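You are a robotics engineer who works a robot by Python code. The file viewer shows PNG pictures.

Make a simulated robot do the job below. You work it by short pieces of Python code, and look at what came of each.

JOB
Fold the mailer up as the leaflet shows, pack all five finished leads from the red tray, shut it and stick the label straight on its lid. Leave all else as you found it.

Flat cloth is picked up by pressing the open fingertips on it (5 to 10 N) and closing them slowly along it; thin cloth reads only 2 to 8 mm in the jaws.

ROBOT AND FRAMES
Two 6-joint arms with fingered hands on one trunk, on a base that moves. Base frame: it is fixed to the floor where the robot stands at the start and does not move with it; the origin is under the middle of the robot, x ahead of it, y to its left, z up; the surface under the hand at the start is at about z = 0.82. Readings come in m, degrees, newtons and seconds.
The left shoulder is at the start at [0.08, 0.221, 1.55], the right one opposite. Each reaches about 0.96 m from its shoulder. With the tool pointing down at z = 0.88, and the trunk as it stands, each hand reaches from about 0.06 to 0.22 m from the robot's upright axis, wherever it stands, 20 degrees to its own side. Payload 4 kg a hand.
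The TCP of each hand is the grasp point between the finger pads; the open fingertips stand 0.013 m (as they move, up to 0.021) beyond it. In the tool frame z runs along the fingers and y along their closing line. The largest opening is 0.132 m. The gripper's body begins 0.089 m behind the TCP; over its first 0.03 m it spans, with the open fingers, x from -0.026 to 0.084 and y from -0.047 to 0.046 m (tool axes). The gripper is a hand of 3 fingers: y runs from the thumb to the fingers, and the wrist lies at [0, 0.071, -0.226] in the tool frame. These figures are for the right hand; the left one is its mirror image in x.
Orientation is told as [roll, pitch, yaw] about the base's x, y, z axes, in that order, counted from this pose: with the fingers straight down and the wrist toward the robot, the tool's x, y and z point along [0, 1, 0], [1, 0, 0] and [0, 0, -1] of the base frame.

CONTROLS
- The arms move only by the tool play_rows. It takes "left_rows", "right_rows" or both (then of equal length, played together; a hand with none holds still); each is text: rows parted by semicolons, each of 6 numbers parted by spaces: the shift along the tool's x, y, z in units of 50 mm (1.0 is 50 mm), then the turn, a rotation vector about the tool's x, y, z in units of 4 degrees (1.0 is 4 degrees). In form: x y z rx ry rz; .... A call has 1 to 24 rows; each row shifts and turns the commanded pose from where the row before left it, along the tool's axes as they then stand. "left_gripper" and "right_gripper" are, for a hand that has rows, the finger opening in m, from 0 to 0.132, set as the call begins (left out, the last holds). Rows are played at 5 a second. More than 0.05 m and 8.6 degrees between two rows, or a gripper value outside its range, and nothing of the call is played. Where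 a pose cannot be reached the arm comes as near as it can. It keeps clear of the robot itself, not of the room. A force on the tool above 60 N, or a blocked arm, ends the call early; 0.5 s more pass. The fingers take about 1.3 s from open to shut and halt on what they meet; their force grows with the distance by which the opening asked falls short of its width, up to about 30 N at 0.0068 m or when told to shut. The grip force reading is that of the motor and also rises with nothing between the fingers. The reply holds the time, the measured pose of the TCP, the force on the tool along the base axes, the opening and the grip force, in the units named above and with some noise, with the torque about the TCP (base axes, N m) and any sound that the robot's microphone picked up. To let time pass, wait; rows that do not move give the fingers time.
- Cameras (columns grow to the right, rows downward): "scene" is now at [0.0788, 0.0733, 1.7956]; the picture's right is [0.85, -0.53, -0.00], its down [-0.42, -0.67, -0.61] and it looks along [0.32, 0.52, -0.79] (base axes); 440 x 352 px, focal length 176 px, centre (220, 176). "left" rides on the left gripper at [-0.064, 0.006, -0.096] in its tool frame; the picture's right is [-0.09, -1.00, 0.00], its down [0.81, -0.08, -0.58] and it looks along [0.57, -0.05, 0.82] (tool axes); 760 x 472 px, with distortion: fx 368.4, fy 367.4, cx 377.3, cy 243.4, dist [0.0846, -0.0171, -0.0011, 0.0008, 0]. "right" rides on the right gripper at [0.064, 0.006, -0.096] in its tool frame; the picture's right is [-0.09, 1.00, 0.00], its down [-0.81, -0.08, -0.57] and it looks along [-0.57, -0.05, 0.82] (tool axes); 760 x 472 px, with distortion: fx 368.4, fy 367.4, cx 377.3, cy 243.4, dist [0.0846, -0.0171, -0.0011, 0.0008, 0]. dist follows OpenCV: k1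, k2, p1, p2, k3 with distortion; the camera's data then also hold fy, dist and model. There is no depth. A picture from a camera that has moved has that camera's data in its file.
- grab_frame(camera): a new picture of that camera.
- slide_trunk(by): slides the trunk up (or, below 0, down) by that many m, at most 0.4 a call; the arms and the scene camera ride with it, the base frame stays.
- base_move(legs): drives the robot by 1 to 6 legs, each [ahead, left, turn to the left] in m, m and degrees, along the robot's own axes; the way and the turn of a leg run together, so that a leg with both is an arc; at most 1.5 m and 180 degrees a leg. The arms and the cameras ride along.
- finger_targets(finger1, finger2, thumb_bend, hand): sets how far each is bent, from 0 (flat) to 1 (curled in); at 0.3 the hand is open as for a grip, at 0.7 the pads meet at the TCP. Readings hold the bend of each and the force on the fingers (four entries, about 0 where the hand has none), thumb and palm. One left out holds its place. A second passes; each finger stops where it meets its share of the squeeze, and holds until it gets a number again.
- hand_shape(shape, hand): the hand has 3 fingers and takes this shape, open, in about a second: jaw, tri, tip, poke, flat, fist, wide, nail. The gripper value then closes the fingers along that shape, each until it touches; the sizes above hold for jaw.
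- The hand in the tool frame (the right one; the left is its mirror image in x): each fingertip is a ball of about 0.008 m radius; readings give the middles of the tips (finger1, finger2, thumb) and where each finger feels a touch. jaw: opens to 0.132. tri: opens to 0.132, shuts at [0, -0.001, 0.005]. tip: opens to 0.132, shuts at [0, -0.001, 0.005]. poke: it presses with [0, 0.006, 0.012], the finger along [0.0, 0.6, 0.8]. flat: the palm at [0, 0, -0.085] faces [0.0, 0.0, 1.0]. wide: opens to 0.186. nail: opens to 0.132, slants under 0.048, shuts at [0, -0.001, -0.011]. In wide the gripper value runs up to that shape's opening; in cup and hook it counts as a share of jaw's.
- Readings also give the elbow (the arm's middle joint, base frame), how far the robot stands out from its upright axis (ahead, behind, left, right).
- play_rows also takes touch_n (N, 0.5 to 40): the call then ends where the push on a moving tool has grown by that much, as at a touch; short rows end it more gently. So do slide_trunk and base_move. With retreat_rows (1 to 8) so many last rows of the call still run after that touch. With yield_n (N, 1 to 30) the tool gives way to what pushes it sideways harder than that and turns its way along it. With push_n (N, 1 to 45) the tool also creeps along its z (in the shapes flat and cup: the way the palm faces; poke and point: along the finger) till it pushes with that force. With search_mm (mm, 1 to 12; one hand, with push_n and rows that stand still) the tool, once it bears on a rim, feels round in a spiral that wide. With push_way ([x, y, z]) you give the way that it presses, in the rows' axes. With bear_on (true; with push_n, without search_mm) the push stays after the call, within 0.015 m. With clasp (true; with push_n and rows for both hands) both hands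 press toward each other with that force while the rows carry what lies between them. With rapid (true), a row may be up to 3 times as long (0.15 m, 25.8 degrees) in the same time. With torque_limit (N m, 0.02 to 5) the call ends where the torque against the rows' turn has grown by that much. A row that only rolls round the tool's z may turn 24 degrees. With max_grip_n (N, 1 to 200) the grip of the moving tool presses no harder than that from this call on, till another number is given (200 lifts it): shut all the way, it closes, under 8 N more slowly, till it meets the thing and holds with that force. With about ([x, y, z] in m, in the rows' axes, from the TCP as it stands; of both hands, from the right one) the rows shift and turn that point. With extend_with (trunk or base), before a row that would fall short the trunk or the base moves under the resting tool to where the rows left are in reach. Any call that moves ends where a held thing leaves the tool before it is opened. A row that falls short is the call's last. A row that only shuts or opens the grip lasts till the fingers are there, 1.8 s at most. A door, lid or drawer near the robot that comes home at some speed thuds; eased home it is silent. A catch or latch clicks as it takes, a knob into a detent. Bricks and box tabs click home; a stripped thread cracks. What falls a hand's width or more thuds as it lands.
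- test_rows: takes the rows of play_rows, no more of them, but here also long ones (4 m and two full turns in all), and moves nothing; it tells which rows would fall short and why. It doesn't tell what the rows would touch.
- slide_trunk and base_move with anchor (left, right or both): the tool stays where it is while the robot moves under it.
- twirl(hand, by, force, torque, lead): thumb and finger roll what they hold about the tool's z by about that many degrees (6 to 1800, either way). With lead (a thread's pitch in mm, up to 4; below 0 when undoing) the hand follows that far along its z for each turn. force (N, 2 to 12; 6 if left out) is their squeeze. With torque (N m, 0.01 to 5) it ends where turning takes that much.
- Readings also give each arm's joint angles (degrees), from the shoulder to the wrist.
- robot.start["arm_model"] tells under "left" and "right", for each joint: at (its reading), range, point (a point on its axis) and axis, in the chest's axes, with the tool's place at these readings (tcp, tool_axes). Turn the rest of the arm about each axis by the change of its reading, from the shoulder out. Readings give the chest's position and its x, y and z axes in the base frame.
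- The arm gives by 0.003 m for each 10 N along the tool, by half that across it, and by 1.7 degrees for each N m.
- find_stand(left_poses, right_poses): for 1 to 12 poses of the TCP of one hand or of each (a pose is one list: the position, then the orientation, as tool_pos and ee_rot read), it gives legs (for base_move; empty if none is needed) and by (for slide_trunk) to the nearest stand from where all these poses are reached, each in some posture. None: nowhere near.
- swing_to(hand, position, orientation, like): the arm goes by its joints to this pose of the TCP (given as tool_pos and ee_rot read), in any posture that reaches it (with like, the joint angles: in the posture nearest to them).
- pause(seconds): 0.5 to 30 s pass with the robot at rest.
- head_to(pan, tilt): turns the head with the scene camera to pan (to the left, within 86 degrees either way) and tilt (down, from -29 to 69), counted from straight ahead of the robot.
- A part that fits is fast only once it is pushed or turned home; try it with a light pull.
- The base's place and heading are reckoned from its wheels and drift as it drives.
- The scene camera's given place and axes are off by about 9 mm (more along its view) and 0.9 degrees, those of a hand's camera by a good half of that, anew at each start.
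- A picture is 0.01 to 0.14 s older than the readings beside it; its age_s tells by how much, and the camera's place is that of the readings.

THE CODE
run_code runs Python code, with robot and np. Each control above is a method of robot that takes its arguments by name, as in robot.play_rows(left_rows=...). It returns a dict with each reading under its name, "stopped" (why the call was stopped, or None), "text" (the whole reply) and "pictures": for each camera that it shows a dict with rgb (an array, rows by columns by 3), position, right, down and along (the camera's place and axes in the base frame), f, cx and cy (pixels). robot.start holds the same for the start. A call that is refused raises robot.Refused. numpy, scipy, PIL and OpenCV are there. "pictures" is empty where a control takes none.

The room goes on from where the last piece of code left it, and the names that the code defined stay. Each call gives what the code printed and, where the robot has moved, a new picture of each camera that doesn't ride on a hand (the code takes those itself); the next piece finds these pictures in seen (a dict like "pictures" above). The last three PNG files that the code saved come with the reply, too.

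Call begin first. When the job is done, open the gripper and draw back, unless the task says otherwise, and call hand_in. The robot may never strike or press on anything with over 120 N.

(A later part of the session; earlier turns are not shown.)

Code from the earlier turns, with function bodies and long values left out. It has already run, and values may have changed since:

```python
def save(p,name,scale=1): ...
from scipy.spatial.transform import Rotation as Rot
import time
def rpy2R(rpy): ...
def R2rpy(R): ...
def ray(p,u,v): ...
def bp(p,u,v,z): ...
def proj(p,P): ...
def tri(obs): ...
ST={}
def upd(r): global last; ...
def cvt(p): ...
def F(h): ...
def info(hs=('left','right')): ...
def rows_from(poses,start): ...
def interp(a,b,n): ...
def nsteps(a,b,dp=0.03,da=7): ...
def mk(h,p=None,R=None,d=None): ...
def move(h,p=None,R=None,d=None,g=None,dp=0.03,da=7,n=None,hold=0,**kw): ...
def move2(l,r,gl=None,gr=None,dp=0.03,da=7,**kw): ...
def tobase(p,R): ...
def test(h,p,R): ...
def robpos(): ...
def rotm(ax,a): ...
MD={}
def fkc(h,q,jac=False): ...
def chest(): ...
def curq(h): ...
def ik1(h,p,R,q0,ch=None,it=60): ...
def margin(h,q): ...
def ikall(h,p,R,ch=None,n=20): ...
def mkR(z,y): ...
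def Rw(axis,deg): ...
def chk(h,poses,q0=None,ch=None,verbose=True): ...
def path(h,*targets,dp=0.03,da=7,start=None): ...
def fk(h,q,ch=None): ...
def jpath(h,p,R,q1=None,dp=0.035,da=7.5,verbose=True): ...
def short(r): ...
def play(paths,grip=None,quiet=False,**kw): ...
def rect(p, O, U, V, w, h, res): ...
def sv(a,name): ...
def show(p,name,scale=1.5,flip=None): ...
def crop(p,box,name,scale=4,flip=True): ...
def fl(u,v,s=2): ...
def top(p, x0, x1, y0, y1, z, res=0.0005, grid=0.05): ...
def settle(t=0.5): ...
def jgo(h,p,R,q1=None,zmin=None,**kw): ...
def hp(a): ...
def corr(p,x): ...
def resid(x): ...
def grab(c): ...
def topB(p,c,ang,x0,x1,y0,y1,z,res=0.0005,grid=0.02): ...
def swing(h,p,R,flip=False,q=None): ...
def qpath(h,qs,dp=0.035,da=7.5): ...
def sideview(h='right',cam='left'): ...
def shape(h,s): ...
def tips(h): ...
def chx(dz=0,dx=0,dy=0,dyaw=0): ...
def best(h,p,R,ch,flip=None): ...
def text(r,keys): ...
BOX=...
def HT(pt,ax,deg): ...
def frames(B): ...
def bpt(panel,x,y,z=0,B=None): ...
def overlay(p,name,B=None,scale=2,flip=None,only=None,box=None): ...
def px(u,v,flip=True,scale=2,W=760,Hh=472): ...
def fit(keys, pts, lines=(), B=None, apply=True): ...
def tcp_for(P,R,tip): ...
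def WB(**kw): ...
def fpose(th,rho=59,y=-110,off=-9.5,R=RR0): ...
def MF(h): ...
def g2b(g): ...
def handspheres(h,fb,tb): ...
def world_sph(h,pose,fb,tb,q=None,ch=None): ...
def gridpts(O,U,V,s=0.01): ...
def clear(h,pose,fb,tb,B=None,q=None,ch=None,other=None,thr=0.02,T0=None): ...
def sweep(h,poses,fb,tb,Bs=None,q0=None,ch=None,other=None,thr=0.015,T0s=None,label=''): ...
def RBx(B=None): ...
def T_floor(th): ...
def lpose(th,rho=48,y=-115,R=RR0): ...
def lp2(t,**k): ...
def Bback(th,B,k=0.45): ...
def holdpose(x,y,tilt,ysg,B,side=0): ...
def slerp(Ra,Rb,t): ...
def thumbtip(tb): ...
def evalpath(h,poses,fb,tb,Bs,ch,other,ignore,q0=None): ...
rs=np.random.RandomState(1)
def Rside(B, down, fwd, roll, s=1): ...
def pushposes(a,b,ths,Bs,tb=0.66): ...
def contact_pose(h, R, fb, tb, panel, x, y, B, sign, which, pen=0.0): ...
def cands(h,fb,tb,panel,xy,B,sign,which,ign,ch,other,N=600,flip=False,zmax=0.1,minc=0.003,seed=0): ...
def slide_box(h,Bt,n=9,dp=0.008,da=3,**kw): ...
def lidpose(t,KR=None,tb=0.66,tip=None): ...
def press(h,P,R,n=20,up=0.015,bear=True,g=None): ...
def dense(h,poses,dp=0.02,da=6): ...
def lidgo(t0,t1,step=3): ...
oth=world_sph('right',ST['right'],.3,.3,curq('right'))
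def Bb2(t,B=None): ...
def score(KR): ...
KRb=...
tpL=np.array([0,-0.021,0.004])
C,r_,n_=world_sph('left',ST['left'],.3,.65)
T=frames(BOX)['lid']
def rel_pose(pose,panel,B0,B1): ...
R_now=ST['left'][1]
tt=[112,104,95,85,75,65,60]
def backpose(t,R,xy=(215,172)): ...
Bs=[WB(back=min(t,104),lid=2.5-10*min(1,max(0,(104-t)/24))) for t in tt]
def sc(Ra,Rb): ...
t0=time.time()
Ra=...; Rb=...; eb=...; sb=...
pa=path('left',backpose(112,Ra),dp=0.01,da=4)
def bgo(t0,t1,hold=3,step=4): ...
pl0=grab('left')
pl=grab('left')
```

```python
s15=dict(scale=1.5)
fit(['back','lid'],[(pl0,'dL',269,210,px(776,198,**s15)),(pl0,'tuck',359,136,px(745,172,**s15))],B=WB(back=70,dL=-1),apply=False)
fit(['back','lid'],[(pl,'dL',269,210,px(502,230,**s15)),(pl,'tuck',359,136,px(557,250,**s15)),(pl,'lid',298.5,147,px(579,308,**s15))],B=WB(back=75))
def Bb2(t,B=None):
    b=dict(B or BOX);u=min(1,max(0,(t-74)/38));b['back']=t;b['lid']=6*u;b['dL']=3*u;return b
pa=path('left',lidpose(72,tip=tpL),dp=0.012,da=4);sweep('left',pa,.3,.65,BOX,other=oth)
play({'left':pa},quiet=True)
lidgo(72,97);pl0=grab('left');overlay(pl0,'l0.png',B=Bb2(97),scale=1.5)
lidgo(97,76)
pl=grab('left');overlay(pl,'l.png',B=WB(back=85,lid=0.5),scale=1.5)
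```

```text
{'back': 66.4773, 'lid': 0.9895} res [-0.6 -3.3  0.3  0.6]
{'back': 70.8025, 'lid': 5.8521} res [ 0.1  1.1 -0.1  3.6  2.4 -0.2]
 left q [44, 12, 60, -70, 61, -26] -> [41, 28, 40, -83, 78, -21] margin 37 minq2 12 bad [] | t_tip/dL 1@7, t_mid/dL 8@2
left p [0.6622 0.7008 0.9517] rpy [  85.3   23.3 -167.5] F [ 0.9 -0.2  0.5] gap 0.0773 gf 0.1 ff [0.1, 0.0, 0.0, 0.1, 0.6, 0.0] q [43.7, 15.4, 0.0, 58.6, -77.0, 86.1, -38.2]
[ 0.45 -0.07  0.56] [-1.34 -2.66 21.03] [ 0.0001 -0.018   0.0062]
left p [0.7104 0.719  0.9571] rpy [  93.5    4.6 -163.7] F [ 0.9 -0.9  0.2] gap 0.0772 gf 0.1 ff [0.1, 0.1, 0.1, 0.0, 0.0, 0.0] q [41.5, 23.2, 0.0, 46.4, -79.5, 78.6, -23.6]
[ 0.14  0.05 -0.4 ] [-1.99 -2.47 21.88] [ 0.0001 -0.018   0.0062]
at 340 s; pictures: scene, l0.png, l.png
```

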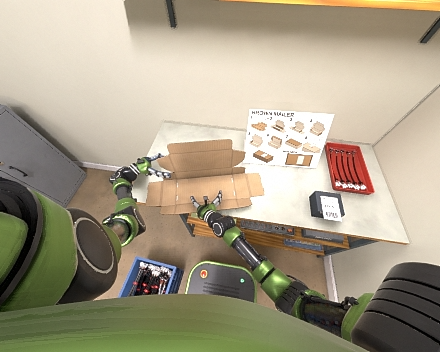

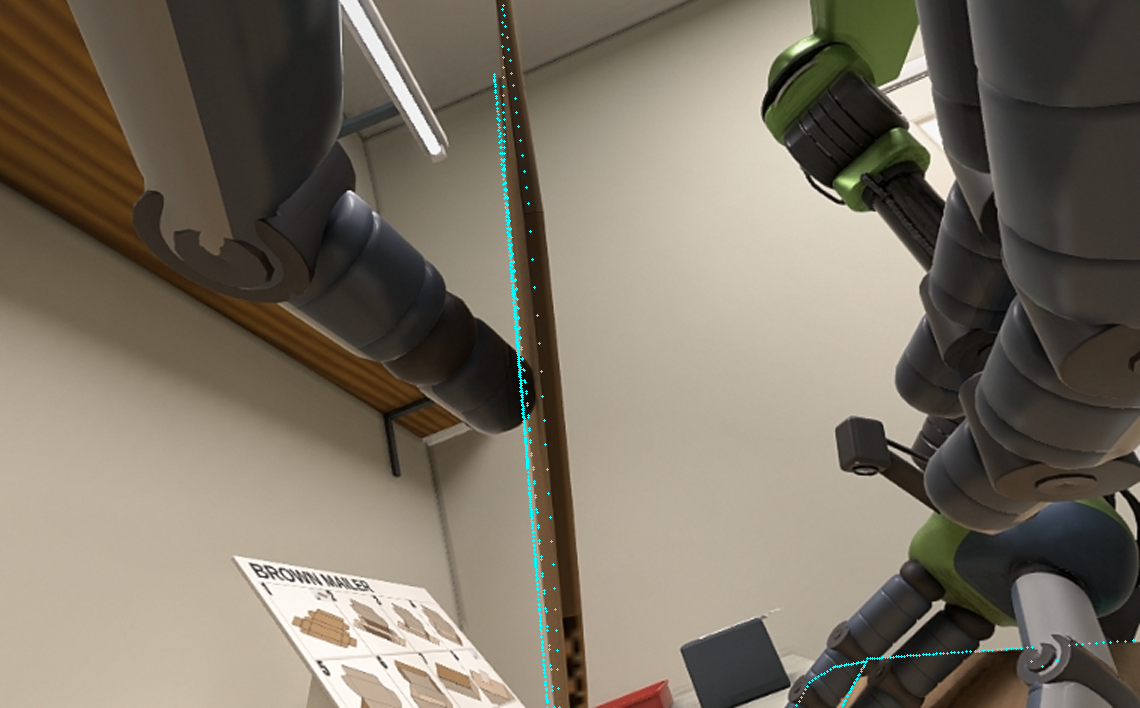

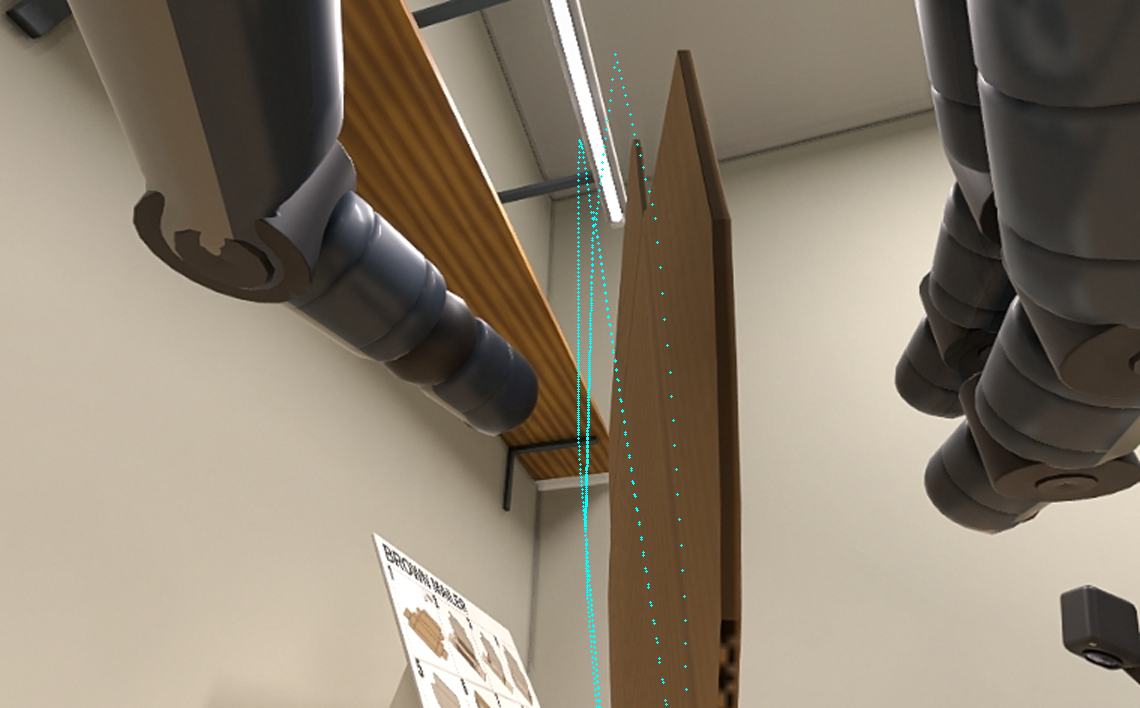

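```python
fit(['back','lid'],[(pl,'dL',269,210,px(684,51,**s15)),(pl,'dL',216,210,px(721,218,**s15)),(pl,'tuck',359,136,px(638,141,**s15)),(pl,'lid',298.5,147,px(646,208,**s15))],B=WB(back=90))
R=ST['left'][1]
pa=path('left',(ST['left'][0]+RBx()@np.array([0,0.09,0.03]),R));sweep('left',pa,.3,.65,BOX,other=oth)
play({'left':pa},quiet=True);shape('left','jaw')
Rv=RBx()@mkR([0.15,-0.55,-0.82],[-1,0,0.0])
Pv=bpt('floor',0,300,130)
print(ikall('left',Pv,Rv),curq('left'))
```

```text
{'back': 87.7402, 'lid': 3.2385} res [-1.9 -0.9  0.5  1.4  1.3  1.2 -0.2 -1.4]
 left q [44, 26, 42, -80, 81, -24] -> [50, 33, 34, -83, 87, -24] margin 28 minq2 26 bad [] | 
[array([  52.4992,    3.4547,  106.0129, -130.6949,   80.4749,  -17.0483]), array([ 52.4835,   3.4575, 105.9921,  49.2984, -80.4418, 162.9527])] [ 50.   31.1  39.  -82.7  86.3 -21.8]
at 342 s; pictures: scene
```

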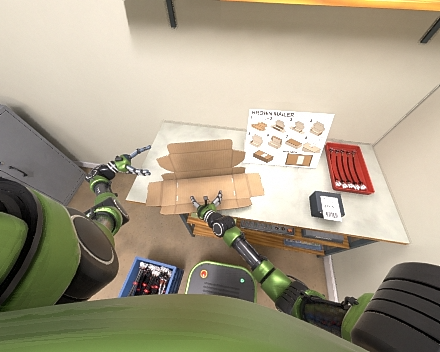

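```python
BOX.update(back=89,lid=1.5,dL=0)
BT=WB(x=0.665,y=0.42,a=0)
for dz in [0,0.04]:
    ch=chx(dz)
    hpL=holdpose(22,45,8,-1,BT);s=[x for x in ikall('left',*hpL,ch) if x[4]<0]
    ths=[25,45,70,90,110,130];Bs=[dict(BT,front=max(t,29)) for t in ths]
    qh=sweep('left',[hpL]*len(ths),.3,.3,Bs,q0=s[0],ch=ch,thr=0.025)
    oth=world_sph('left',hpL,.3,.3,qh,ch)
    ps=[(tcp_for(bpt('front',-76.5-57,-115,-9.3,dict(BT,front=t)),rpy2R([0,-45,0]),thumbtip(.66)),rpy2R([0,-45,0])) for t in ths]
    sweep('right',ps,.3,.66,Bs,q0=[-40,0,90,0,-90,40],ch=ch,other=oth,thr=0.025)
```

```text
 left q [-23, 17, 77, -39, -102, -70] -> [-23, 17, 77, -39, -102, -70] margin 13 minq2 17 bad [] | t_tip/floor 0@0, f_tip/floor 0@0, f_tip/table 1@0, t_tip/table 1@0, f_mid/floor 20@0, t_mid/floor 20@0, wrist/tuck 22@0, f_mid/table 22@0, t_mid/table 22@0, cam/front 22@4, wrist/lid 24@0
 right q [-36, -17, 115, -3, -94, 36] -> [-27, -6, 110, -2, -100, 27] margin 13 minq2 -17 bad [] | t_tip/front 1@1, t_tip/table 8@0, t_mid/front 11@0, t_mid/table 19@0
 left q [-23, 17, 70, -39, -96, -65] -> [-23, 17, 70, -39, -96, -65] margin 19 minq2 17 bad [] | t_tip/floor 0@0, f_tip/floor 0@0, f_tip/table 1@0, t_tip/table 1@0, f_mid/floor 20@0, t_mid/floor 20@0, wrist/tuck 22@0, f_mid/table 22@0, t_mid/table 22@0, cam/front 22@4, wrist/lid 24@0
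 right q [-36, -17, 108, -3, -87, 36] -> [-27, -6, 104, -2, -94, 27] margin 20 minq2 -17 bad [] | t_tip/front 1@1, t_tip/table 8@0, t_mid/front 11@0, t_mid/table 19@0
at 342 s; pictures: none, as the robot has not moved
```

```python
move('right',d=[0,0,0.02],dp=0.007,quiet=True)
pa=path('right',(ST['right'][0]-0.06*ST['right'][1][:,2]+[0,0,0.03],ST['right'][1]));sweep('right',pa,.3,.3,BOX);play({'right':pa},quiet=True)
upd(robot.slide_trunk(by=0.04))
pa=jpath('right',[0.52,0.24,0.99],rpy2R([0,-45,0]),q1=np.array([-25,-10,110,0,-95,30.]));sweep('right',pa,.3,.3,BOX,thr=0.04);play({'right':pa})
hpL=holdpose(20,45,8,-1,BOX);s=[x for x in ikall('left',hpL[0]+[0,0,0.13],hpL[1]) if x[4]<0];print(s,curq('left'))
q=curq('left')
pa=qpath('left',[[45,5,100,-83,60,-22],[45,5,100,-83,25,-30],[45,5,100,-83,-30,-30],[25,5,100,-50,-75,-70],s[0]]);sweep('left',pa,.3,.3,BOX,thr=0.04)
```

```text
right q [-50, -8, 94, 19, -22, 86] -> [-54, -13, 105, 8, -28, 99] margin 42 minq2 -13 bad [] | 
right q1 [ -25.  -24.  136.   -2. -108.   25.] n 12 min [0.52   0.24   0.9497] max [0.5874 0.4789 0.99  ]
 right q [-52, -14, 107, 6, -34, 94] -> [-25, -24, 136, -2, -108, 25] margin 7 minq2 -24 bad [] | 
right p [0.5185 0.2363 0.9941] rpy [ -0.1 -45.1   0.4] F [-0.4 -0.1 -0.1] gap 0.1316 gf 0.1 ff [0.1, 0.0, 0.0, 0.0, 0.1, 0.0] q [-24.6, -24.3, 0.0, 137.3, -2.2, -108.4, 23.6]
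[] [ 50.   30.8  39.9 -82.8  86.3 -21.2]
Traceback (most recent call last):
  File "code65", line 8, in <module>
    pa=qpath('left',[[45,5,100,-83,60,-22],[45,5,100,-83,25,-30],[45,5,100,-83,-30,-30],[25,5,100,-50,-75,-70],s[0]]);sweep('left',pa,.3,.3,BOX,thr=0.04)
                                                                                                               ~^^^
IndexError: list index out of range
at 349 s; pictures: scene
```

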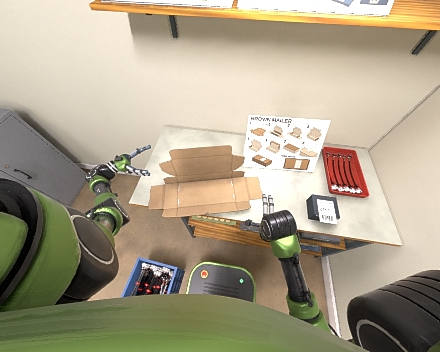

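```python
HS={'left':(.3,.3),'right':(.3,.3)}
def oth_of(h):
    o='left' if h=='right' else 'right';return world_sph(o,ST[o],*HS[o],curq(o))
def qfree(h,q,B,oth,minc,fb,tb):
    rng=MD[h]['rng']
    if q[1]<-25: return False
    ps=fk(h,q);cp,cR=chest()
    C,r,n=world_sph(h,ps,fb,tb,q)
    if (C[:,0]+r).max()>1.09 or (C[:,1]-r).min()<-0.44: return False
    if ((C[:,0]+r>0.85)&(C[:,2]+r>1.33)).any(): return False
    L_=(C[:-9]-cp)@cR
    if ((L_[:,0]<0.22)&(np.abs(L_[:,1])<0.3)).any(): return False
    c=clear(h,ps,fb,tb,B,q,None,None,minc)
    if c: return False
    if oth is not None:
        D=np.linalg.norm(C[:,None]-oth[0][None],axis=2)-r[:,None]-oth[1][None]
        if D.min()<0.03: return False
    return True
def segfree(h,qa,qb,*a):
    n=int(np.abs((qb-qa)*[1,1,1,.5,.6,.4]).max()/2.5)+2
    for t in sorted(np.linspace(0,1,n)[1:-1],key=lambda t:(t*7.3)%1):
        if not qfree(h,qa+(qb-qa)*t,*a): return False
    return True
def plan(h,q1,B=None,minc=0.012,tmax=40):
    q0=curq(h);a=(B or BOX,oth_of(h),minc,*HS[h]);q1=np.array(q1,float)
    def sing_ok(qa,qb):
        if qa[4]*qb[4]<0: return abs(qb[3]-qa[3])<0.6*abs(qb[4]-qa[4])
        return True
    if sing_ok(q0,q1) and segfree(h,q0,q1,*a): return [q1]
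    rs=np.random.RandomState(2);t0=time.time();rng=MD[h]['rng'];best=None;sig=np.array([10,10,14,25,30,25.])
    while time.time()-t0<tmax:
        k=1 if rs.rand()<.5 else 2
        W=[np.clip(q0+(q1-q0)*((i+1)/(k+1)+rs.normal(0,.2))+rs.normal(0,1,6)*sig*rs.uniform(.3,1.3)+[0,-3,8,0,0,0],rng[:,0]+5,rng[:,1]-5) for i in range(k)]
        if any(abs(w[4])<15 for w in W): continue
        Q=[q0]+W+[q1];Ln=sum(np.linalg.norm((Q[i+1]-Q[i])*[1,1,1,.5,.6,.4]) for i in range(len(Q)-1))
        if best and Ln>=best[0]: continue
        if all(sing_ok(Q[i],Q[i+1]) for i in range(len(Q)-1)) and all(qfree(h,w,*a) for w in W) and all(segfree(h,Q[i],Q[i+1],*a) for i in range(len(Q)-1)):
            if best is None: tmax=min(tmax,time.time()-t0+3)
            best=(Ln,W+[q1])
    assert best,'no plan'
    return best[1]
def solve(h,pose,flip=False):
    s=[x for x in ikall(h,*pose) if flip is None or (x[4]>0)==flip]
    assert s,'no IK'
    return min(s,key=lambda x:np.abs(x-curq(h)).max())
def goto(h,pose,flip=False,minc=0.012,B=None,quiet=False):
    pose=mk(h,*pose);q1=solve(h,pose,flip);W=plan(h,q1,B,minc)
    for w in W:
        for tries in range(3):
            r=play({h:qpath(h,[w])},quiet=True)
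            if r['stopped']: info(h);raise Exception('stopped')
            if np.abs(curq(h)-w).max()<12: break
            if tries==2 or 'out of reach' not in r['text']: info(h);raise Exception('off plan %s'%w.round(0))
    move(h,*pose,dp=0.01,quiet=quiet)
upd(robot.slide_trunk(by=0.03))
goto('left',(hpL[0]+[0,0,0.085],hpL[1]))
settle();pl=grab('left');overlay(pl,'l.png');pr=grab('right');overlay(pr,'r.png')
```

```text
left n 4 min [0.7001 0.8055 1.0297] max [0.7329 0.813  1.0492]
left n 24 min [0.5991 0.8038 1.0194] max [0.8703 0.9494 1.0745]
left n 9 min [0.6147 0.5772 0.9198] max [0.6772 0.7828 1.0532]
left p [0.6733 0.5775 0.9212] rpy [  8.   -0.9 -74.7] F [ 0.1 -1.1  0.7] gap 0.1319 gf 0.0 ff [0.1, 0.1, 0.0, 0.0, 0.0, 0.0] q [-10.9, 11.1, 0.0, 87.7, -39.9, -107.2, -70.5]
at 361 s; pictures: scene, l.png, r.png
```

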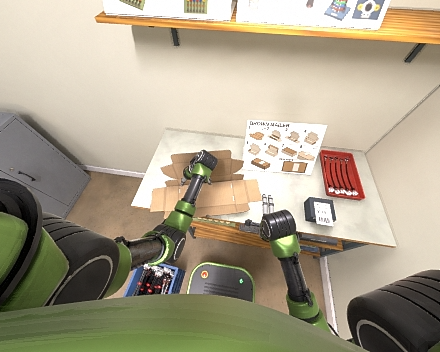

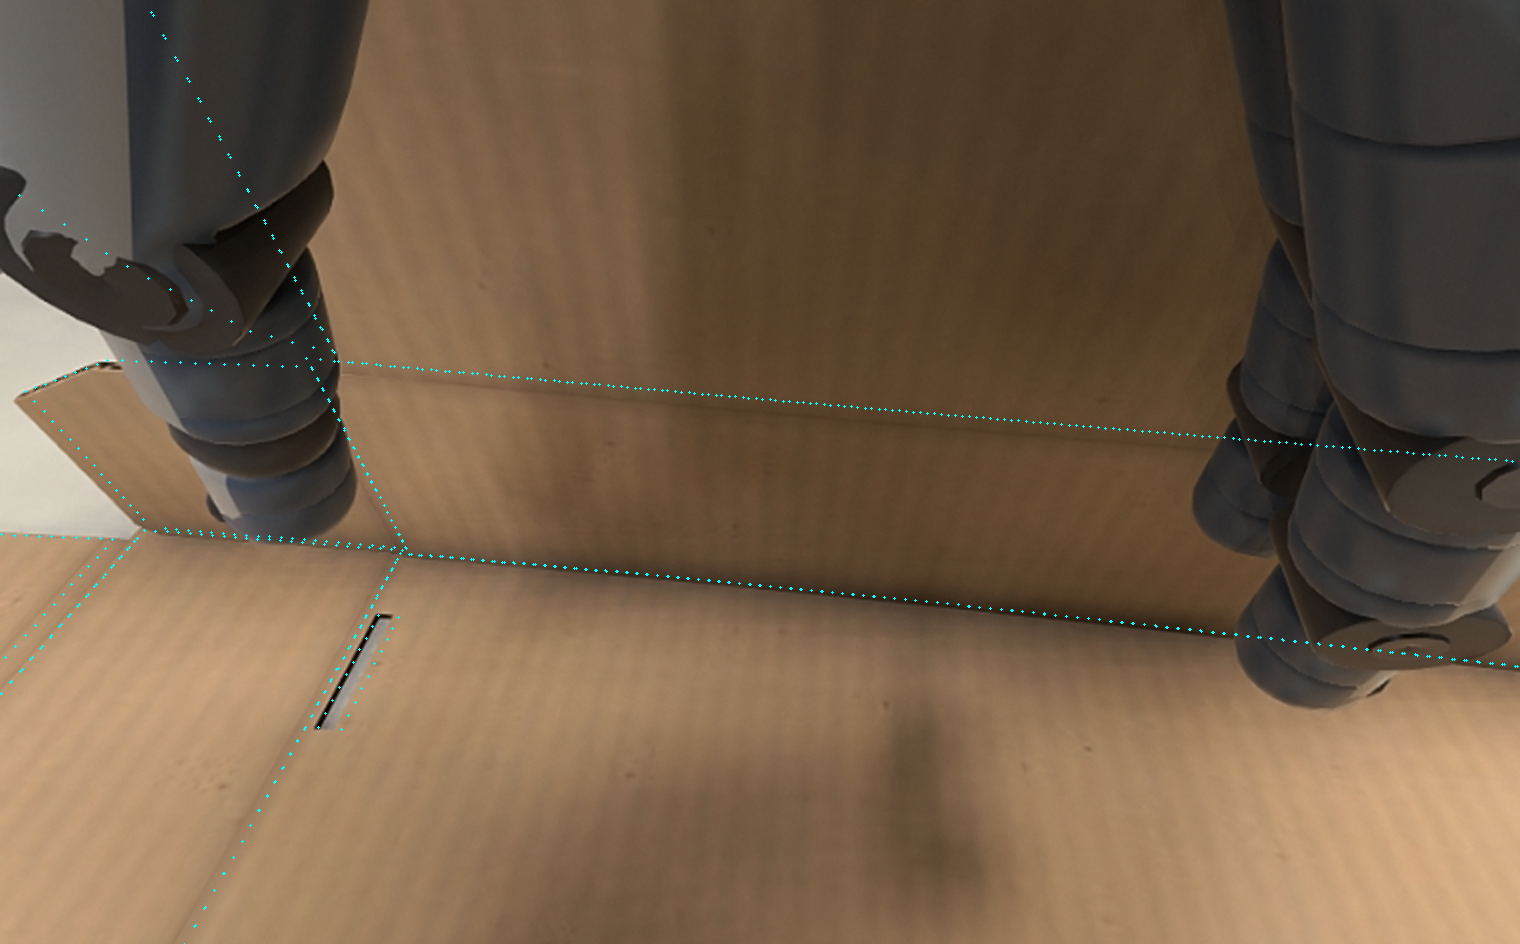

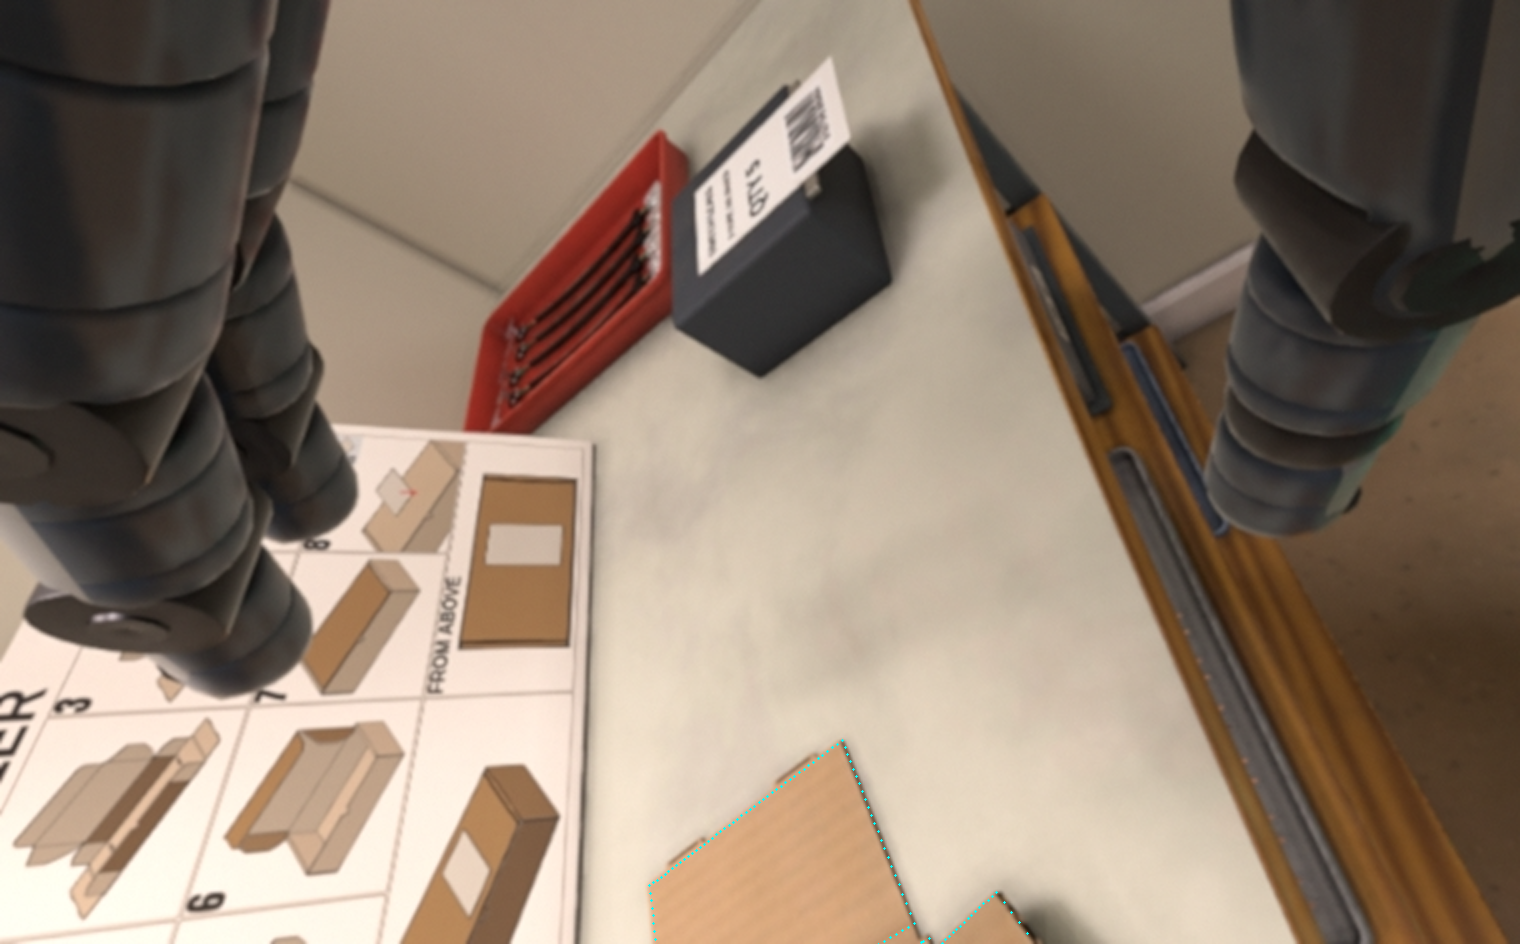

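```python
def down(h): return [float(v) for v in ST[h][1].T@np.array([0,0,-1.])]
press('left',*hpL,n=9,bear=False)
slide_box('left',WB(x=0.668,y=0.42,a=-1.5),n=9,push_way=down('left'))
move('left',hold=5,push_n=25,bear_on=True,push_way=down('left'))
upd(robot.finger_targets(hand='right',thumb_bend=0.66,finger1=0.3,finger2=0.3));HS['right']=(.3,.66)
RR0=rpy2R([0,-45,0])
goto('right',([0.49,0.25,0.90],RR0))
settle();pl=grab('left');overlay(pl,'l.png');pr=grab('right');overlay(pr,'r.png')
```

```text
!! stopped in row 7 (left hand): the force on the tool changed by as much as was asked; the commanded pose now lies on the row's line, as far along as the tool got
left p [0.6749 0.577  0.8345] rpy [  8.1  -0.9 -74.6] F [-1.3  0.4  8. ] gap 0.1306 gf 0.1 ff [2.6, 0.0, 0.1, 0.1, 6.1, 0.1] q [-11.0, 12.6, 0.0, 71.0, -38.1, -95.3, -60.5]
left end q [-23.  19.  62. -39. -90. -62.] margin 20.4 bad []
left p [0.6966 0.4653 0.8362] rpy [  8.   -0.9 -91.1] F [ 0.3  3.6 10. ] gap 0.1318 gf 0.0 ff [3.9, 0.0, 0.0, 0.0, 5.9, 0.1] q [-23.2, 18.4, 0.0, 62.9, -38.7, -91.0, -62.5]
left p [0.6969 0.4647 0.8357] rpy [  8.1  -1.1 -91.2] F [-2.5  5.  26.1] gap 0.132 gf 0.0 ff [12.4, 0.0, 0.0, 0.0, 14.2, 0.1] q [-23.2, 18.7, 0.0, 62.3, -38.6, -90.5, -62.3]
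Traceback (most recent call last):
  File "code67", line 8, in <module>
    goto('right',([0.49,0.25,0.90],RR0))
    ~~~~^^^^^^^^^^^^^^^^^^^^^^^^^^^^^^^^
  File "code66", line 48, in goto
    pose=mk(h,*pose);q1=solve(h,pose,flip);W=plan(h,q1,B,minc)
                                             ~~~~^^^^^^^^^^^^^
  File "code66", line 41, in plan
    assert best,'no plan'
           ^^^^
AssertionError: no plan
at 373 s; pictures: scene
```

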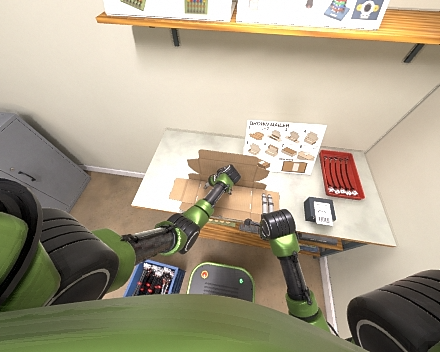

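```python
info();print(solve('right',mk('right',[0.49,0.25,0.90],RR0)))
move('right',[0.54,0.26,0.93],RR0)
settle();pl=grab('left');overlay(pl,'l.png');pr=grab('right');overlay(pr,'r.png')
```

```text
left p [0.6969 0.4651 0.8358] rpy [  8.1  -1.  -91.2] F [-2.2  5.7 26. ] gap 0.1315 gf 0.1 ff [12.2, 0.0, 0.0, 0.0, 13.9, 0.1] q [-23.1, 18.7, 0.0, 62.4, -38.7, -90.6, -62.3]
right p [0.5188 0.2381 1.0226] rpy [ -0.1 -45.2   0.5] F [-0.8 -0.6 -0.2] gap 0.0754 gf 0.0 ff [0.1, 0.0, 0.0, 0.0, 0.1, 0.0] q [-24.7, -23.7, 0.0, 136.7, -2.4, -108.3, 23.8]
[-31.9144 -28.0581 118.304   -2.6354 -86.2585  32.2344]
right p [0.5378 0.2584 0.9303] rpy [ -0.4 -44.9  -0.1] F [-1.4  0.4  0.6] gap 0.0754 gf 0.1 ff [0.0, 0.1, 0.0, 0.0, 0.0, 0.1] q [-27.5, -21.6, 0.0, 119.6, -2.5, -93.9, 27.7]
at 375 s; pictures: scene, l.png, r.png
```

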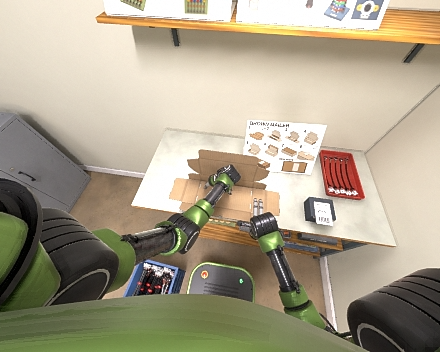

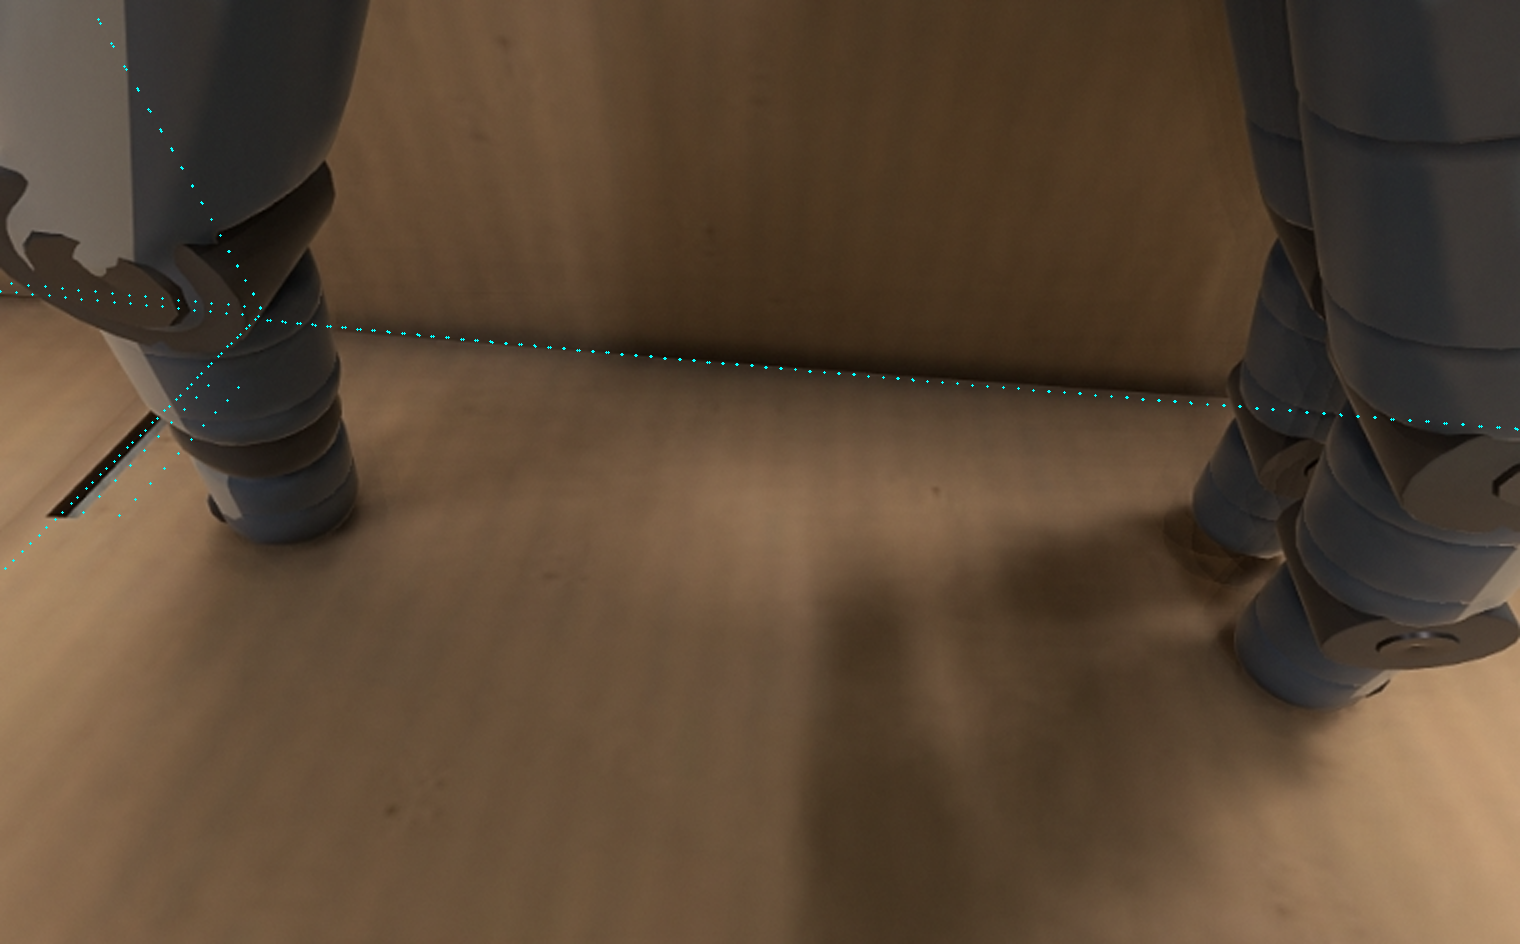

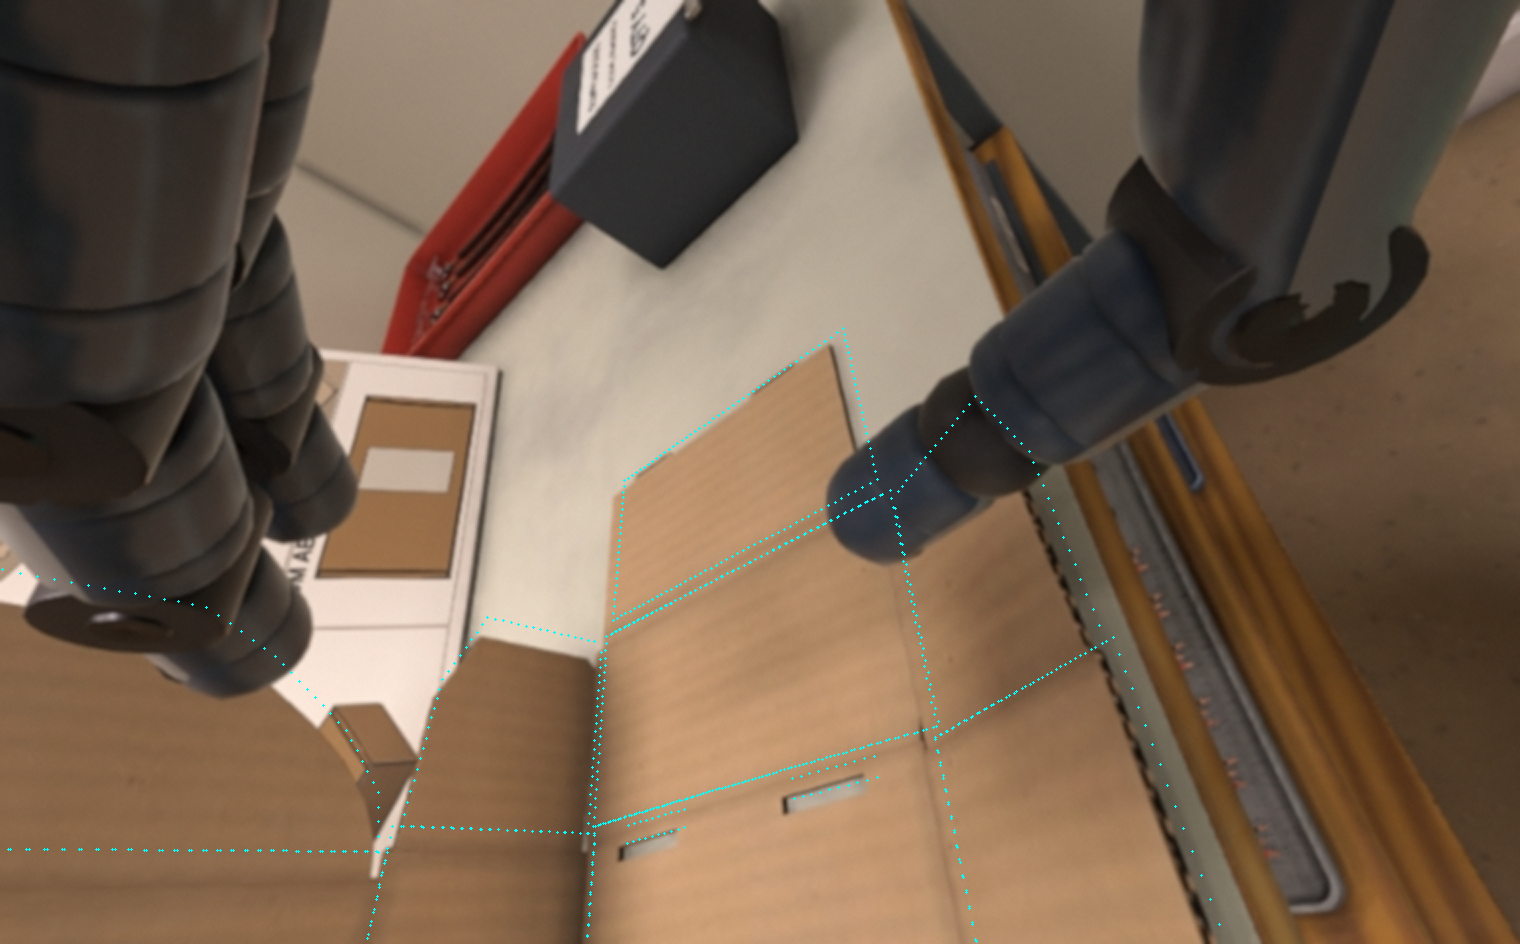

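```python
fit(['x','y','a','front','back'],[(pr,'floor',-25,-153.5,px(784,799)),(pr,'floor',56,-153.5,px(620,850)),(pr,'iR',-70.5,-307.5,px(831,346)),(pr,'iR',70.5,-307.5,px(613,497)),(pr,'eBR',131,-226,px(478,637)),(pl,'floor',25,153.5,px(47,516))],[(pr,'front',(-148.5,-154),(-148.5,0),px(1190,900))])
tpR=tips('right')[2]
def fpose(th,rho=57,y=-112,off=-9.3,R=RR0): return (tcp_for(bpt('front',-76.5-rho,y,off,WB(front=th)),R,tpR),R)
p0=fpose(21)
pa=path('right',(p0[0]+[-0.035,0,0.06],RR0),(p0[0]+[-0.035,0,0.004],RR0),p0,dp=0.012)
oth=oth_of('right');q=sweep('right',pa,.3,.66,BOX,other=oth)
tt=list(range(24,131,4));sweep('right',[fpose(t) for t in tt],.3,.66,[WB(front=max(t,29)) for t in tt],q0=q,other=oth,thr=0.03)
sweep('left',[ST['left']],.3,.3,WB(front=130),thr=0.03)
```

```text
{'x': 0.67, 'y': 0.4249, 'a': -0.5304, 'front': 27.7285, 'back': 89.6951} res [ 0.6  0.6  0.3  1.8  0.5  0.6 -1.   0.1  0.   0.   1.6  1.6 -0. ]
 right q [-30, -21, 118, -3, -93, 30] -> [-37, -15, 100, -3, -82, 38] margin 22 minq2 -21 bad [] | t_tip/front 6@13, t_tip/table 6@13, t_mid/front 12@13
 right q [-37, -15, 101, -3, -83, 37] -> [-29, -5, 98, -2, -89, 29] margin 25 minq2 -15 bad [] | t_tip/front -1@2, t_mid/front 7@1, t_tip/table 9@0, t_mid/table 17@0
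 left q [-23, 19, 61, -39, -90, -63] -> [-23, 19, 61, -39, -90, -63] margin 25 minq2 19 bad [] | t_tip/floor -1@0, f_tip/floor -1@0, f_tip/table 0@0, t_tip/table 0@0, f_mid/floor 19@0, t_mid/floor 19@0, f_mid/table 20@0, t_mid/table 20@0, wrist/tuck 21@0, wrist/lid 23@0, f_prox/front 25@0, f_mid/front 26@0, f_tip/back 30@0
at 375 s; pictures: none, as the robot has not moved
```

```python
r=play({'right':pa})
def fgo(t0,t1,step=4,hold=3):
    ts=list(np.arange(t0,t1,step*np.sign(t1-t0))[1:])+[t1]
    ps=[fpose(t) for t in ts];r=play({'right':ps+[ps[-1]]*hold});print(MF('right'),MF('left'),tips('right')[2]);return r
if 'out of reach' not in r['text']:
    fgo(21,90);fgo(90,128)
    settle(5);print(MF('right'))
    pr0=grab('right');overlay(pr0,'r0.png',B=WB(front=126),scale=1.5)
    fgo(128,72)
    pr=grab('right');overlay(pr,'r.png',B=WB(front=95),scale=1.5)
```

```text
right p [0.5493 0.3136 0.8501] rpy [  0.1 -44.9   0. ] F [-0.8 -0.1  0.2] gap 0.0754 gf 0.2 ff [0.1, 0.0, 0.0, 0.0, 0.1, 0.0] q [-36.5, -15.1, 0.0, 101.2, -2.9, -82.2, 36.9]
right p [0.5881 0.3149 0.8961] rpy [  0.2 -45.2   0. ] F [-4.4 -0.  -1.2] gap 0.0809 gf 2.4 ff [0.0, 0.1, 0.0, 0.0, 4.9, 0.0] q [-32.2, -10.7, 0.0, 105.0, -2.7, -90.0, 32.3]
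[-4.19 -0.83 -0.98] [ 0.85  3.24 24.74] [-0.0002 -0.0211  0.0029]
right p [0.628  0.3137 0.8899] rpy [  0.3 -45.   -0.1] F [-6.4  1.7  1.2] gap 0.0798 gf 3.2 ff [0.0, 0.0, 0.1, 0.0, 6.4, 0.1] q [-28.5, -5.6, 0.0, 99.1, -2.2, -89.1, 28.5]
[-6.75  1.22  1.36] [ 1.5   1.72 23.75] [-0.001  -0.02    0.0017]
[-5.59  0.59  0.95]
right p [0.5754 0.3116 0.8895] rpy [ -0.5 -44.8   0. ] F [ 0.3 -0.2 -0.8] gap 0.0674 gf 0.0 ff [0.1, 0.0, 0.1, 0.0, 0.1, 0.1] q [-33.4, -12.2, 0.0, 105.4, -2.8, -89.4, 33.8]
[-0.11 -0.06 -0.37] [-0.06  2.05 24.95] [ 0.     -0.0079 -0.0015]
at 393 s; pictures: scene, r0.png, r.png
```

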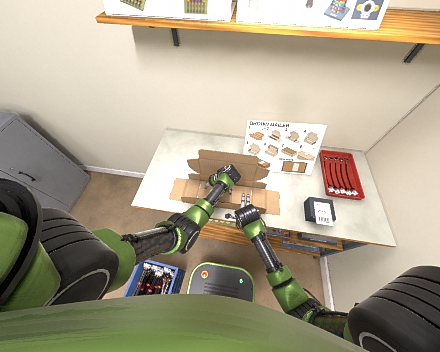

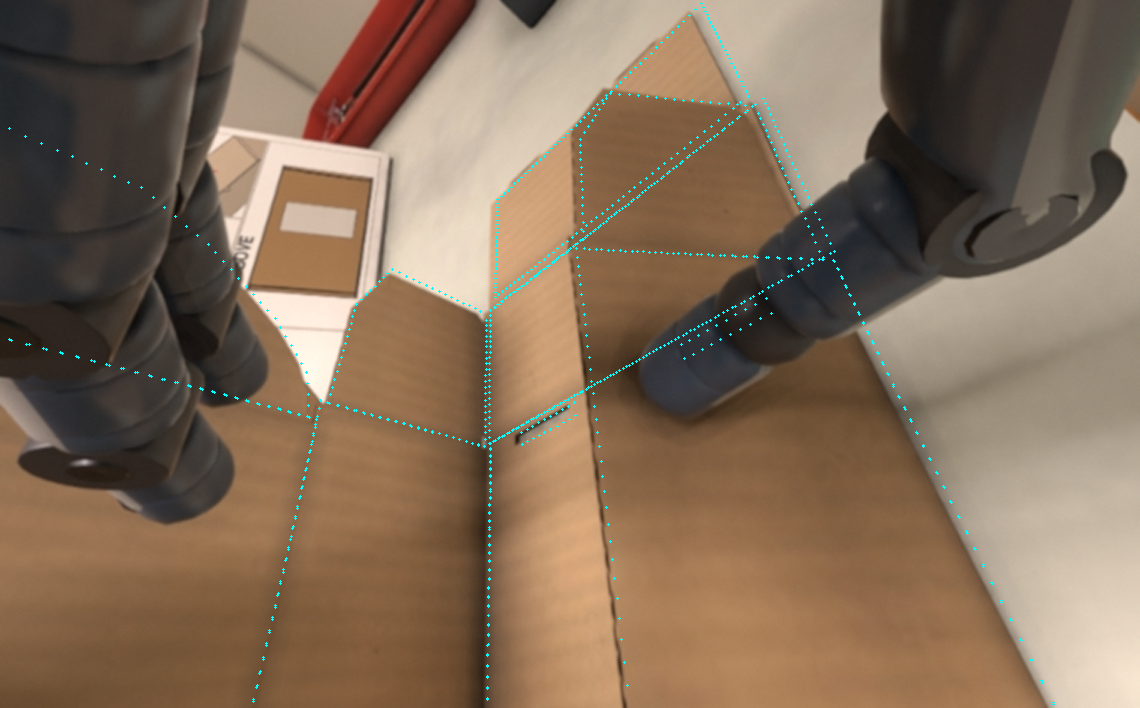

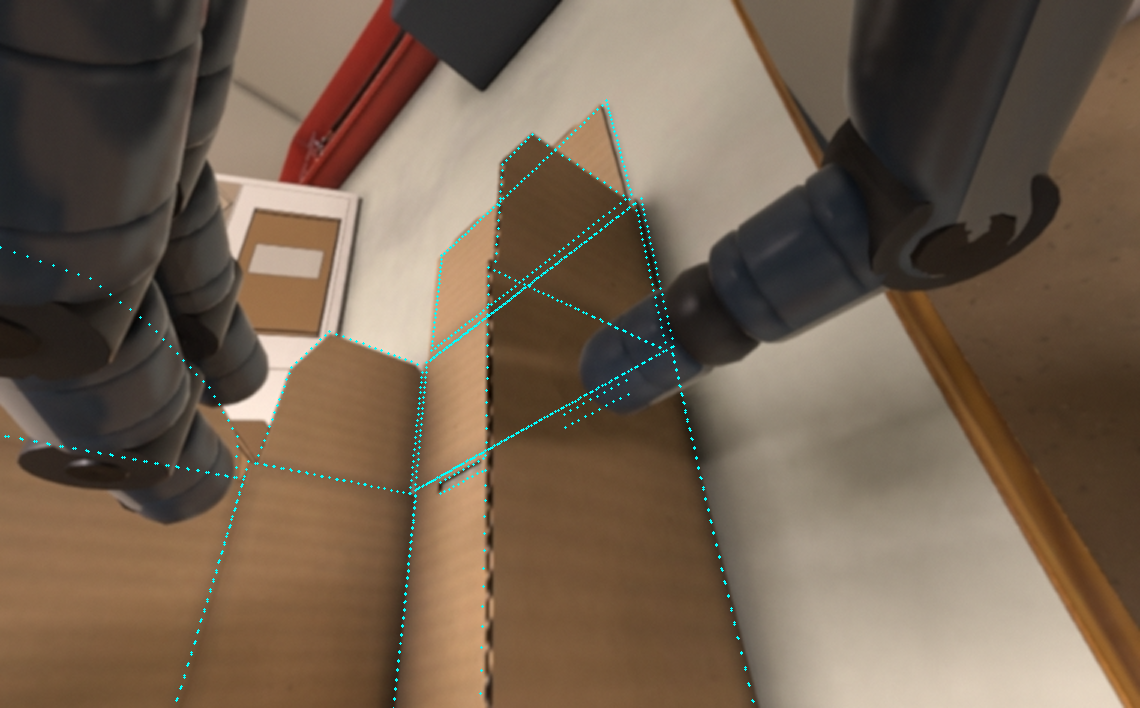

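```python
fit(['x','y','a','front'],[(pr,'floor',56,-153.5,px(439,485,**s15)),(pr,'iR',-70.5,-307.5,px(603,104,**s15)),(pr,'eFR',-131,-226,px(532,134,**s15)),(pr,'front',-148.5,-154,px(490,262,**s15)),(pr,'eBR',131,-226,px(331,334,**s15))],[(pr,'front',(-148.5,-154),(-148.5,0),px(489,680,**s15))],B=WB(front=95))
move('right',d=[-0.01,0,0.035],quiet=True)
move('right',g=0.04,hold=5,quiet=True);HS['right']=(g2b(.04),)*2;print(tips('right'))
R30=rpy2R([0,-30,0]);ftip=tips('right')[:2].mean(0)
def fin(th,rho=60,off=9.0): return (tcp_for(bpt('front',-76.5-rho,-112,off,WB(front=th)),R30,ftip),R30)
pa=path('right',(fin(104)[0]+[0,0,0.04],R30),fin(104),dp=0.01);sweep('right',pa,*HS['right'],BOX,other=oth_of('right'))
play({'right':pa})
r=move('right',*fin(81),dp=0.005,hold=4);print(MF('right'))
pr0=grab('right');overlay(pr0,'r0.png',B=WB(front=81),scale=1.5)
move('right',*fin(100),dp=0.006,hold=2)
pr=grab('right');overlay(pr,'r.png',B=WB(front=89),scale=1.5)
```

```text
{'x': 0.6689, 'y': 0.4253, 'a': 0.1026, 'front': 93.4208} res [-0.3  0.5  0.1  0.4  0.4  0.6 -0.4 -0.7  2.5 -0.3  0. ]
[[ 0.0115  0.0273  0.0046]
 [-0.0127  0.0279  0.0046]
 [ 0.0003 -0.0288  0.004 ]]
 right q [-32, -11, 110, -1, -99, 32] -> [-27, -2, 95, 5, -102, 28] margin 6 minq2 -11 bad [] | f_tip/front 11@6
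right p [0.5923 0.3129 0.8683] rpy [  0.1 -30.2  -0.4] F [-0.4 -0.1 -0.5] gap 0.0398 gf 0.1 ff [0.0, 0.0, 0.1, 0.0, 0.0, 0.0] q [-27.0, -2.6, 0.0, 96.0, 4.7, -102.1, 28.1]
right p [0.5648 0.3169 0.8748] rpy [  0.2 -30.2   0.2] F [1.3 0.9 0.3] gap 0.0398 gf 0.0 ff [0.6, 0.7, 0.1, 0.0, 0.0, 0.1] q [-29.4, -6.3, 0.0, 101.1, 5.0, -103.2, 30.1]
[ 1.03 -0.2  -0.48]
right p [0.5828 0.3133 0.8728] rpy [ -0.4 -29.9   0.5] F [-0.3 -0.2  0.2] gap 0.0398 gf 0.1 ff [0.1, 0.1, 0.1, 0.0, 0.0, 0.0] q [-27.6, -3.6, 0.0, 97.8, 4.5, -103.3, 28.3]
at 404 s; pictures: scene, r0.png, r.png
```

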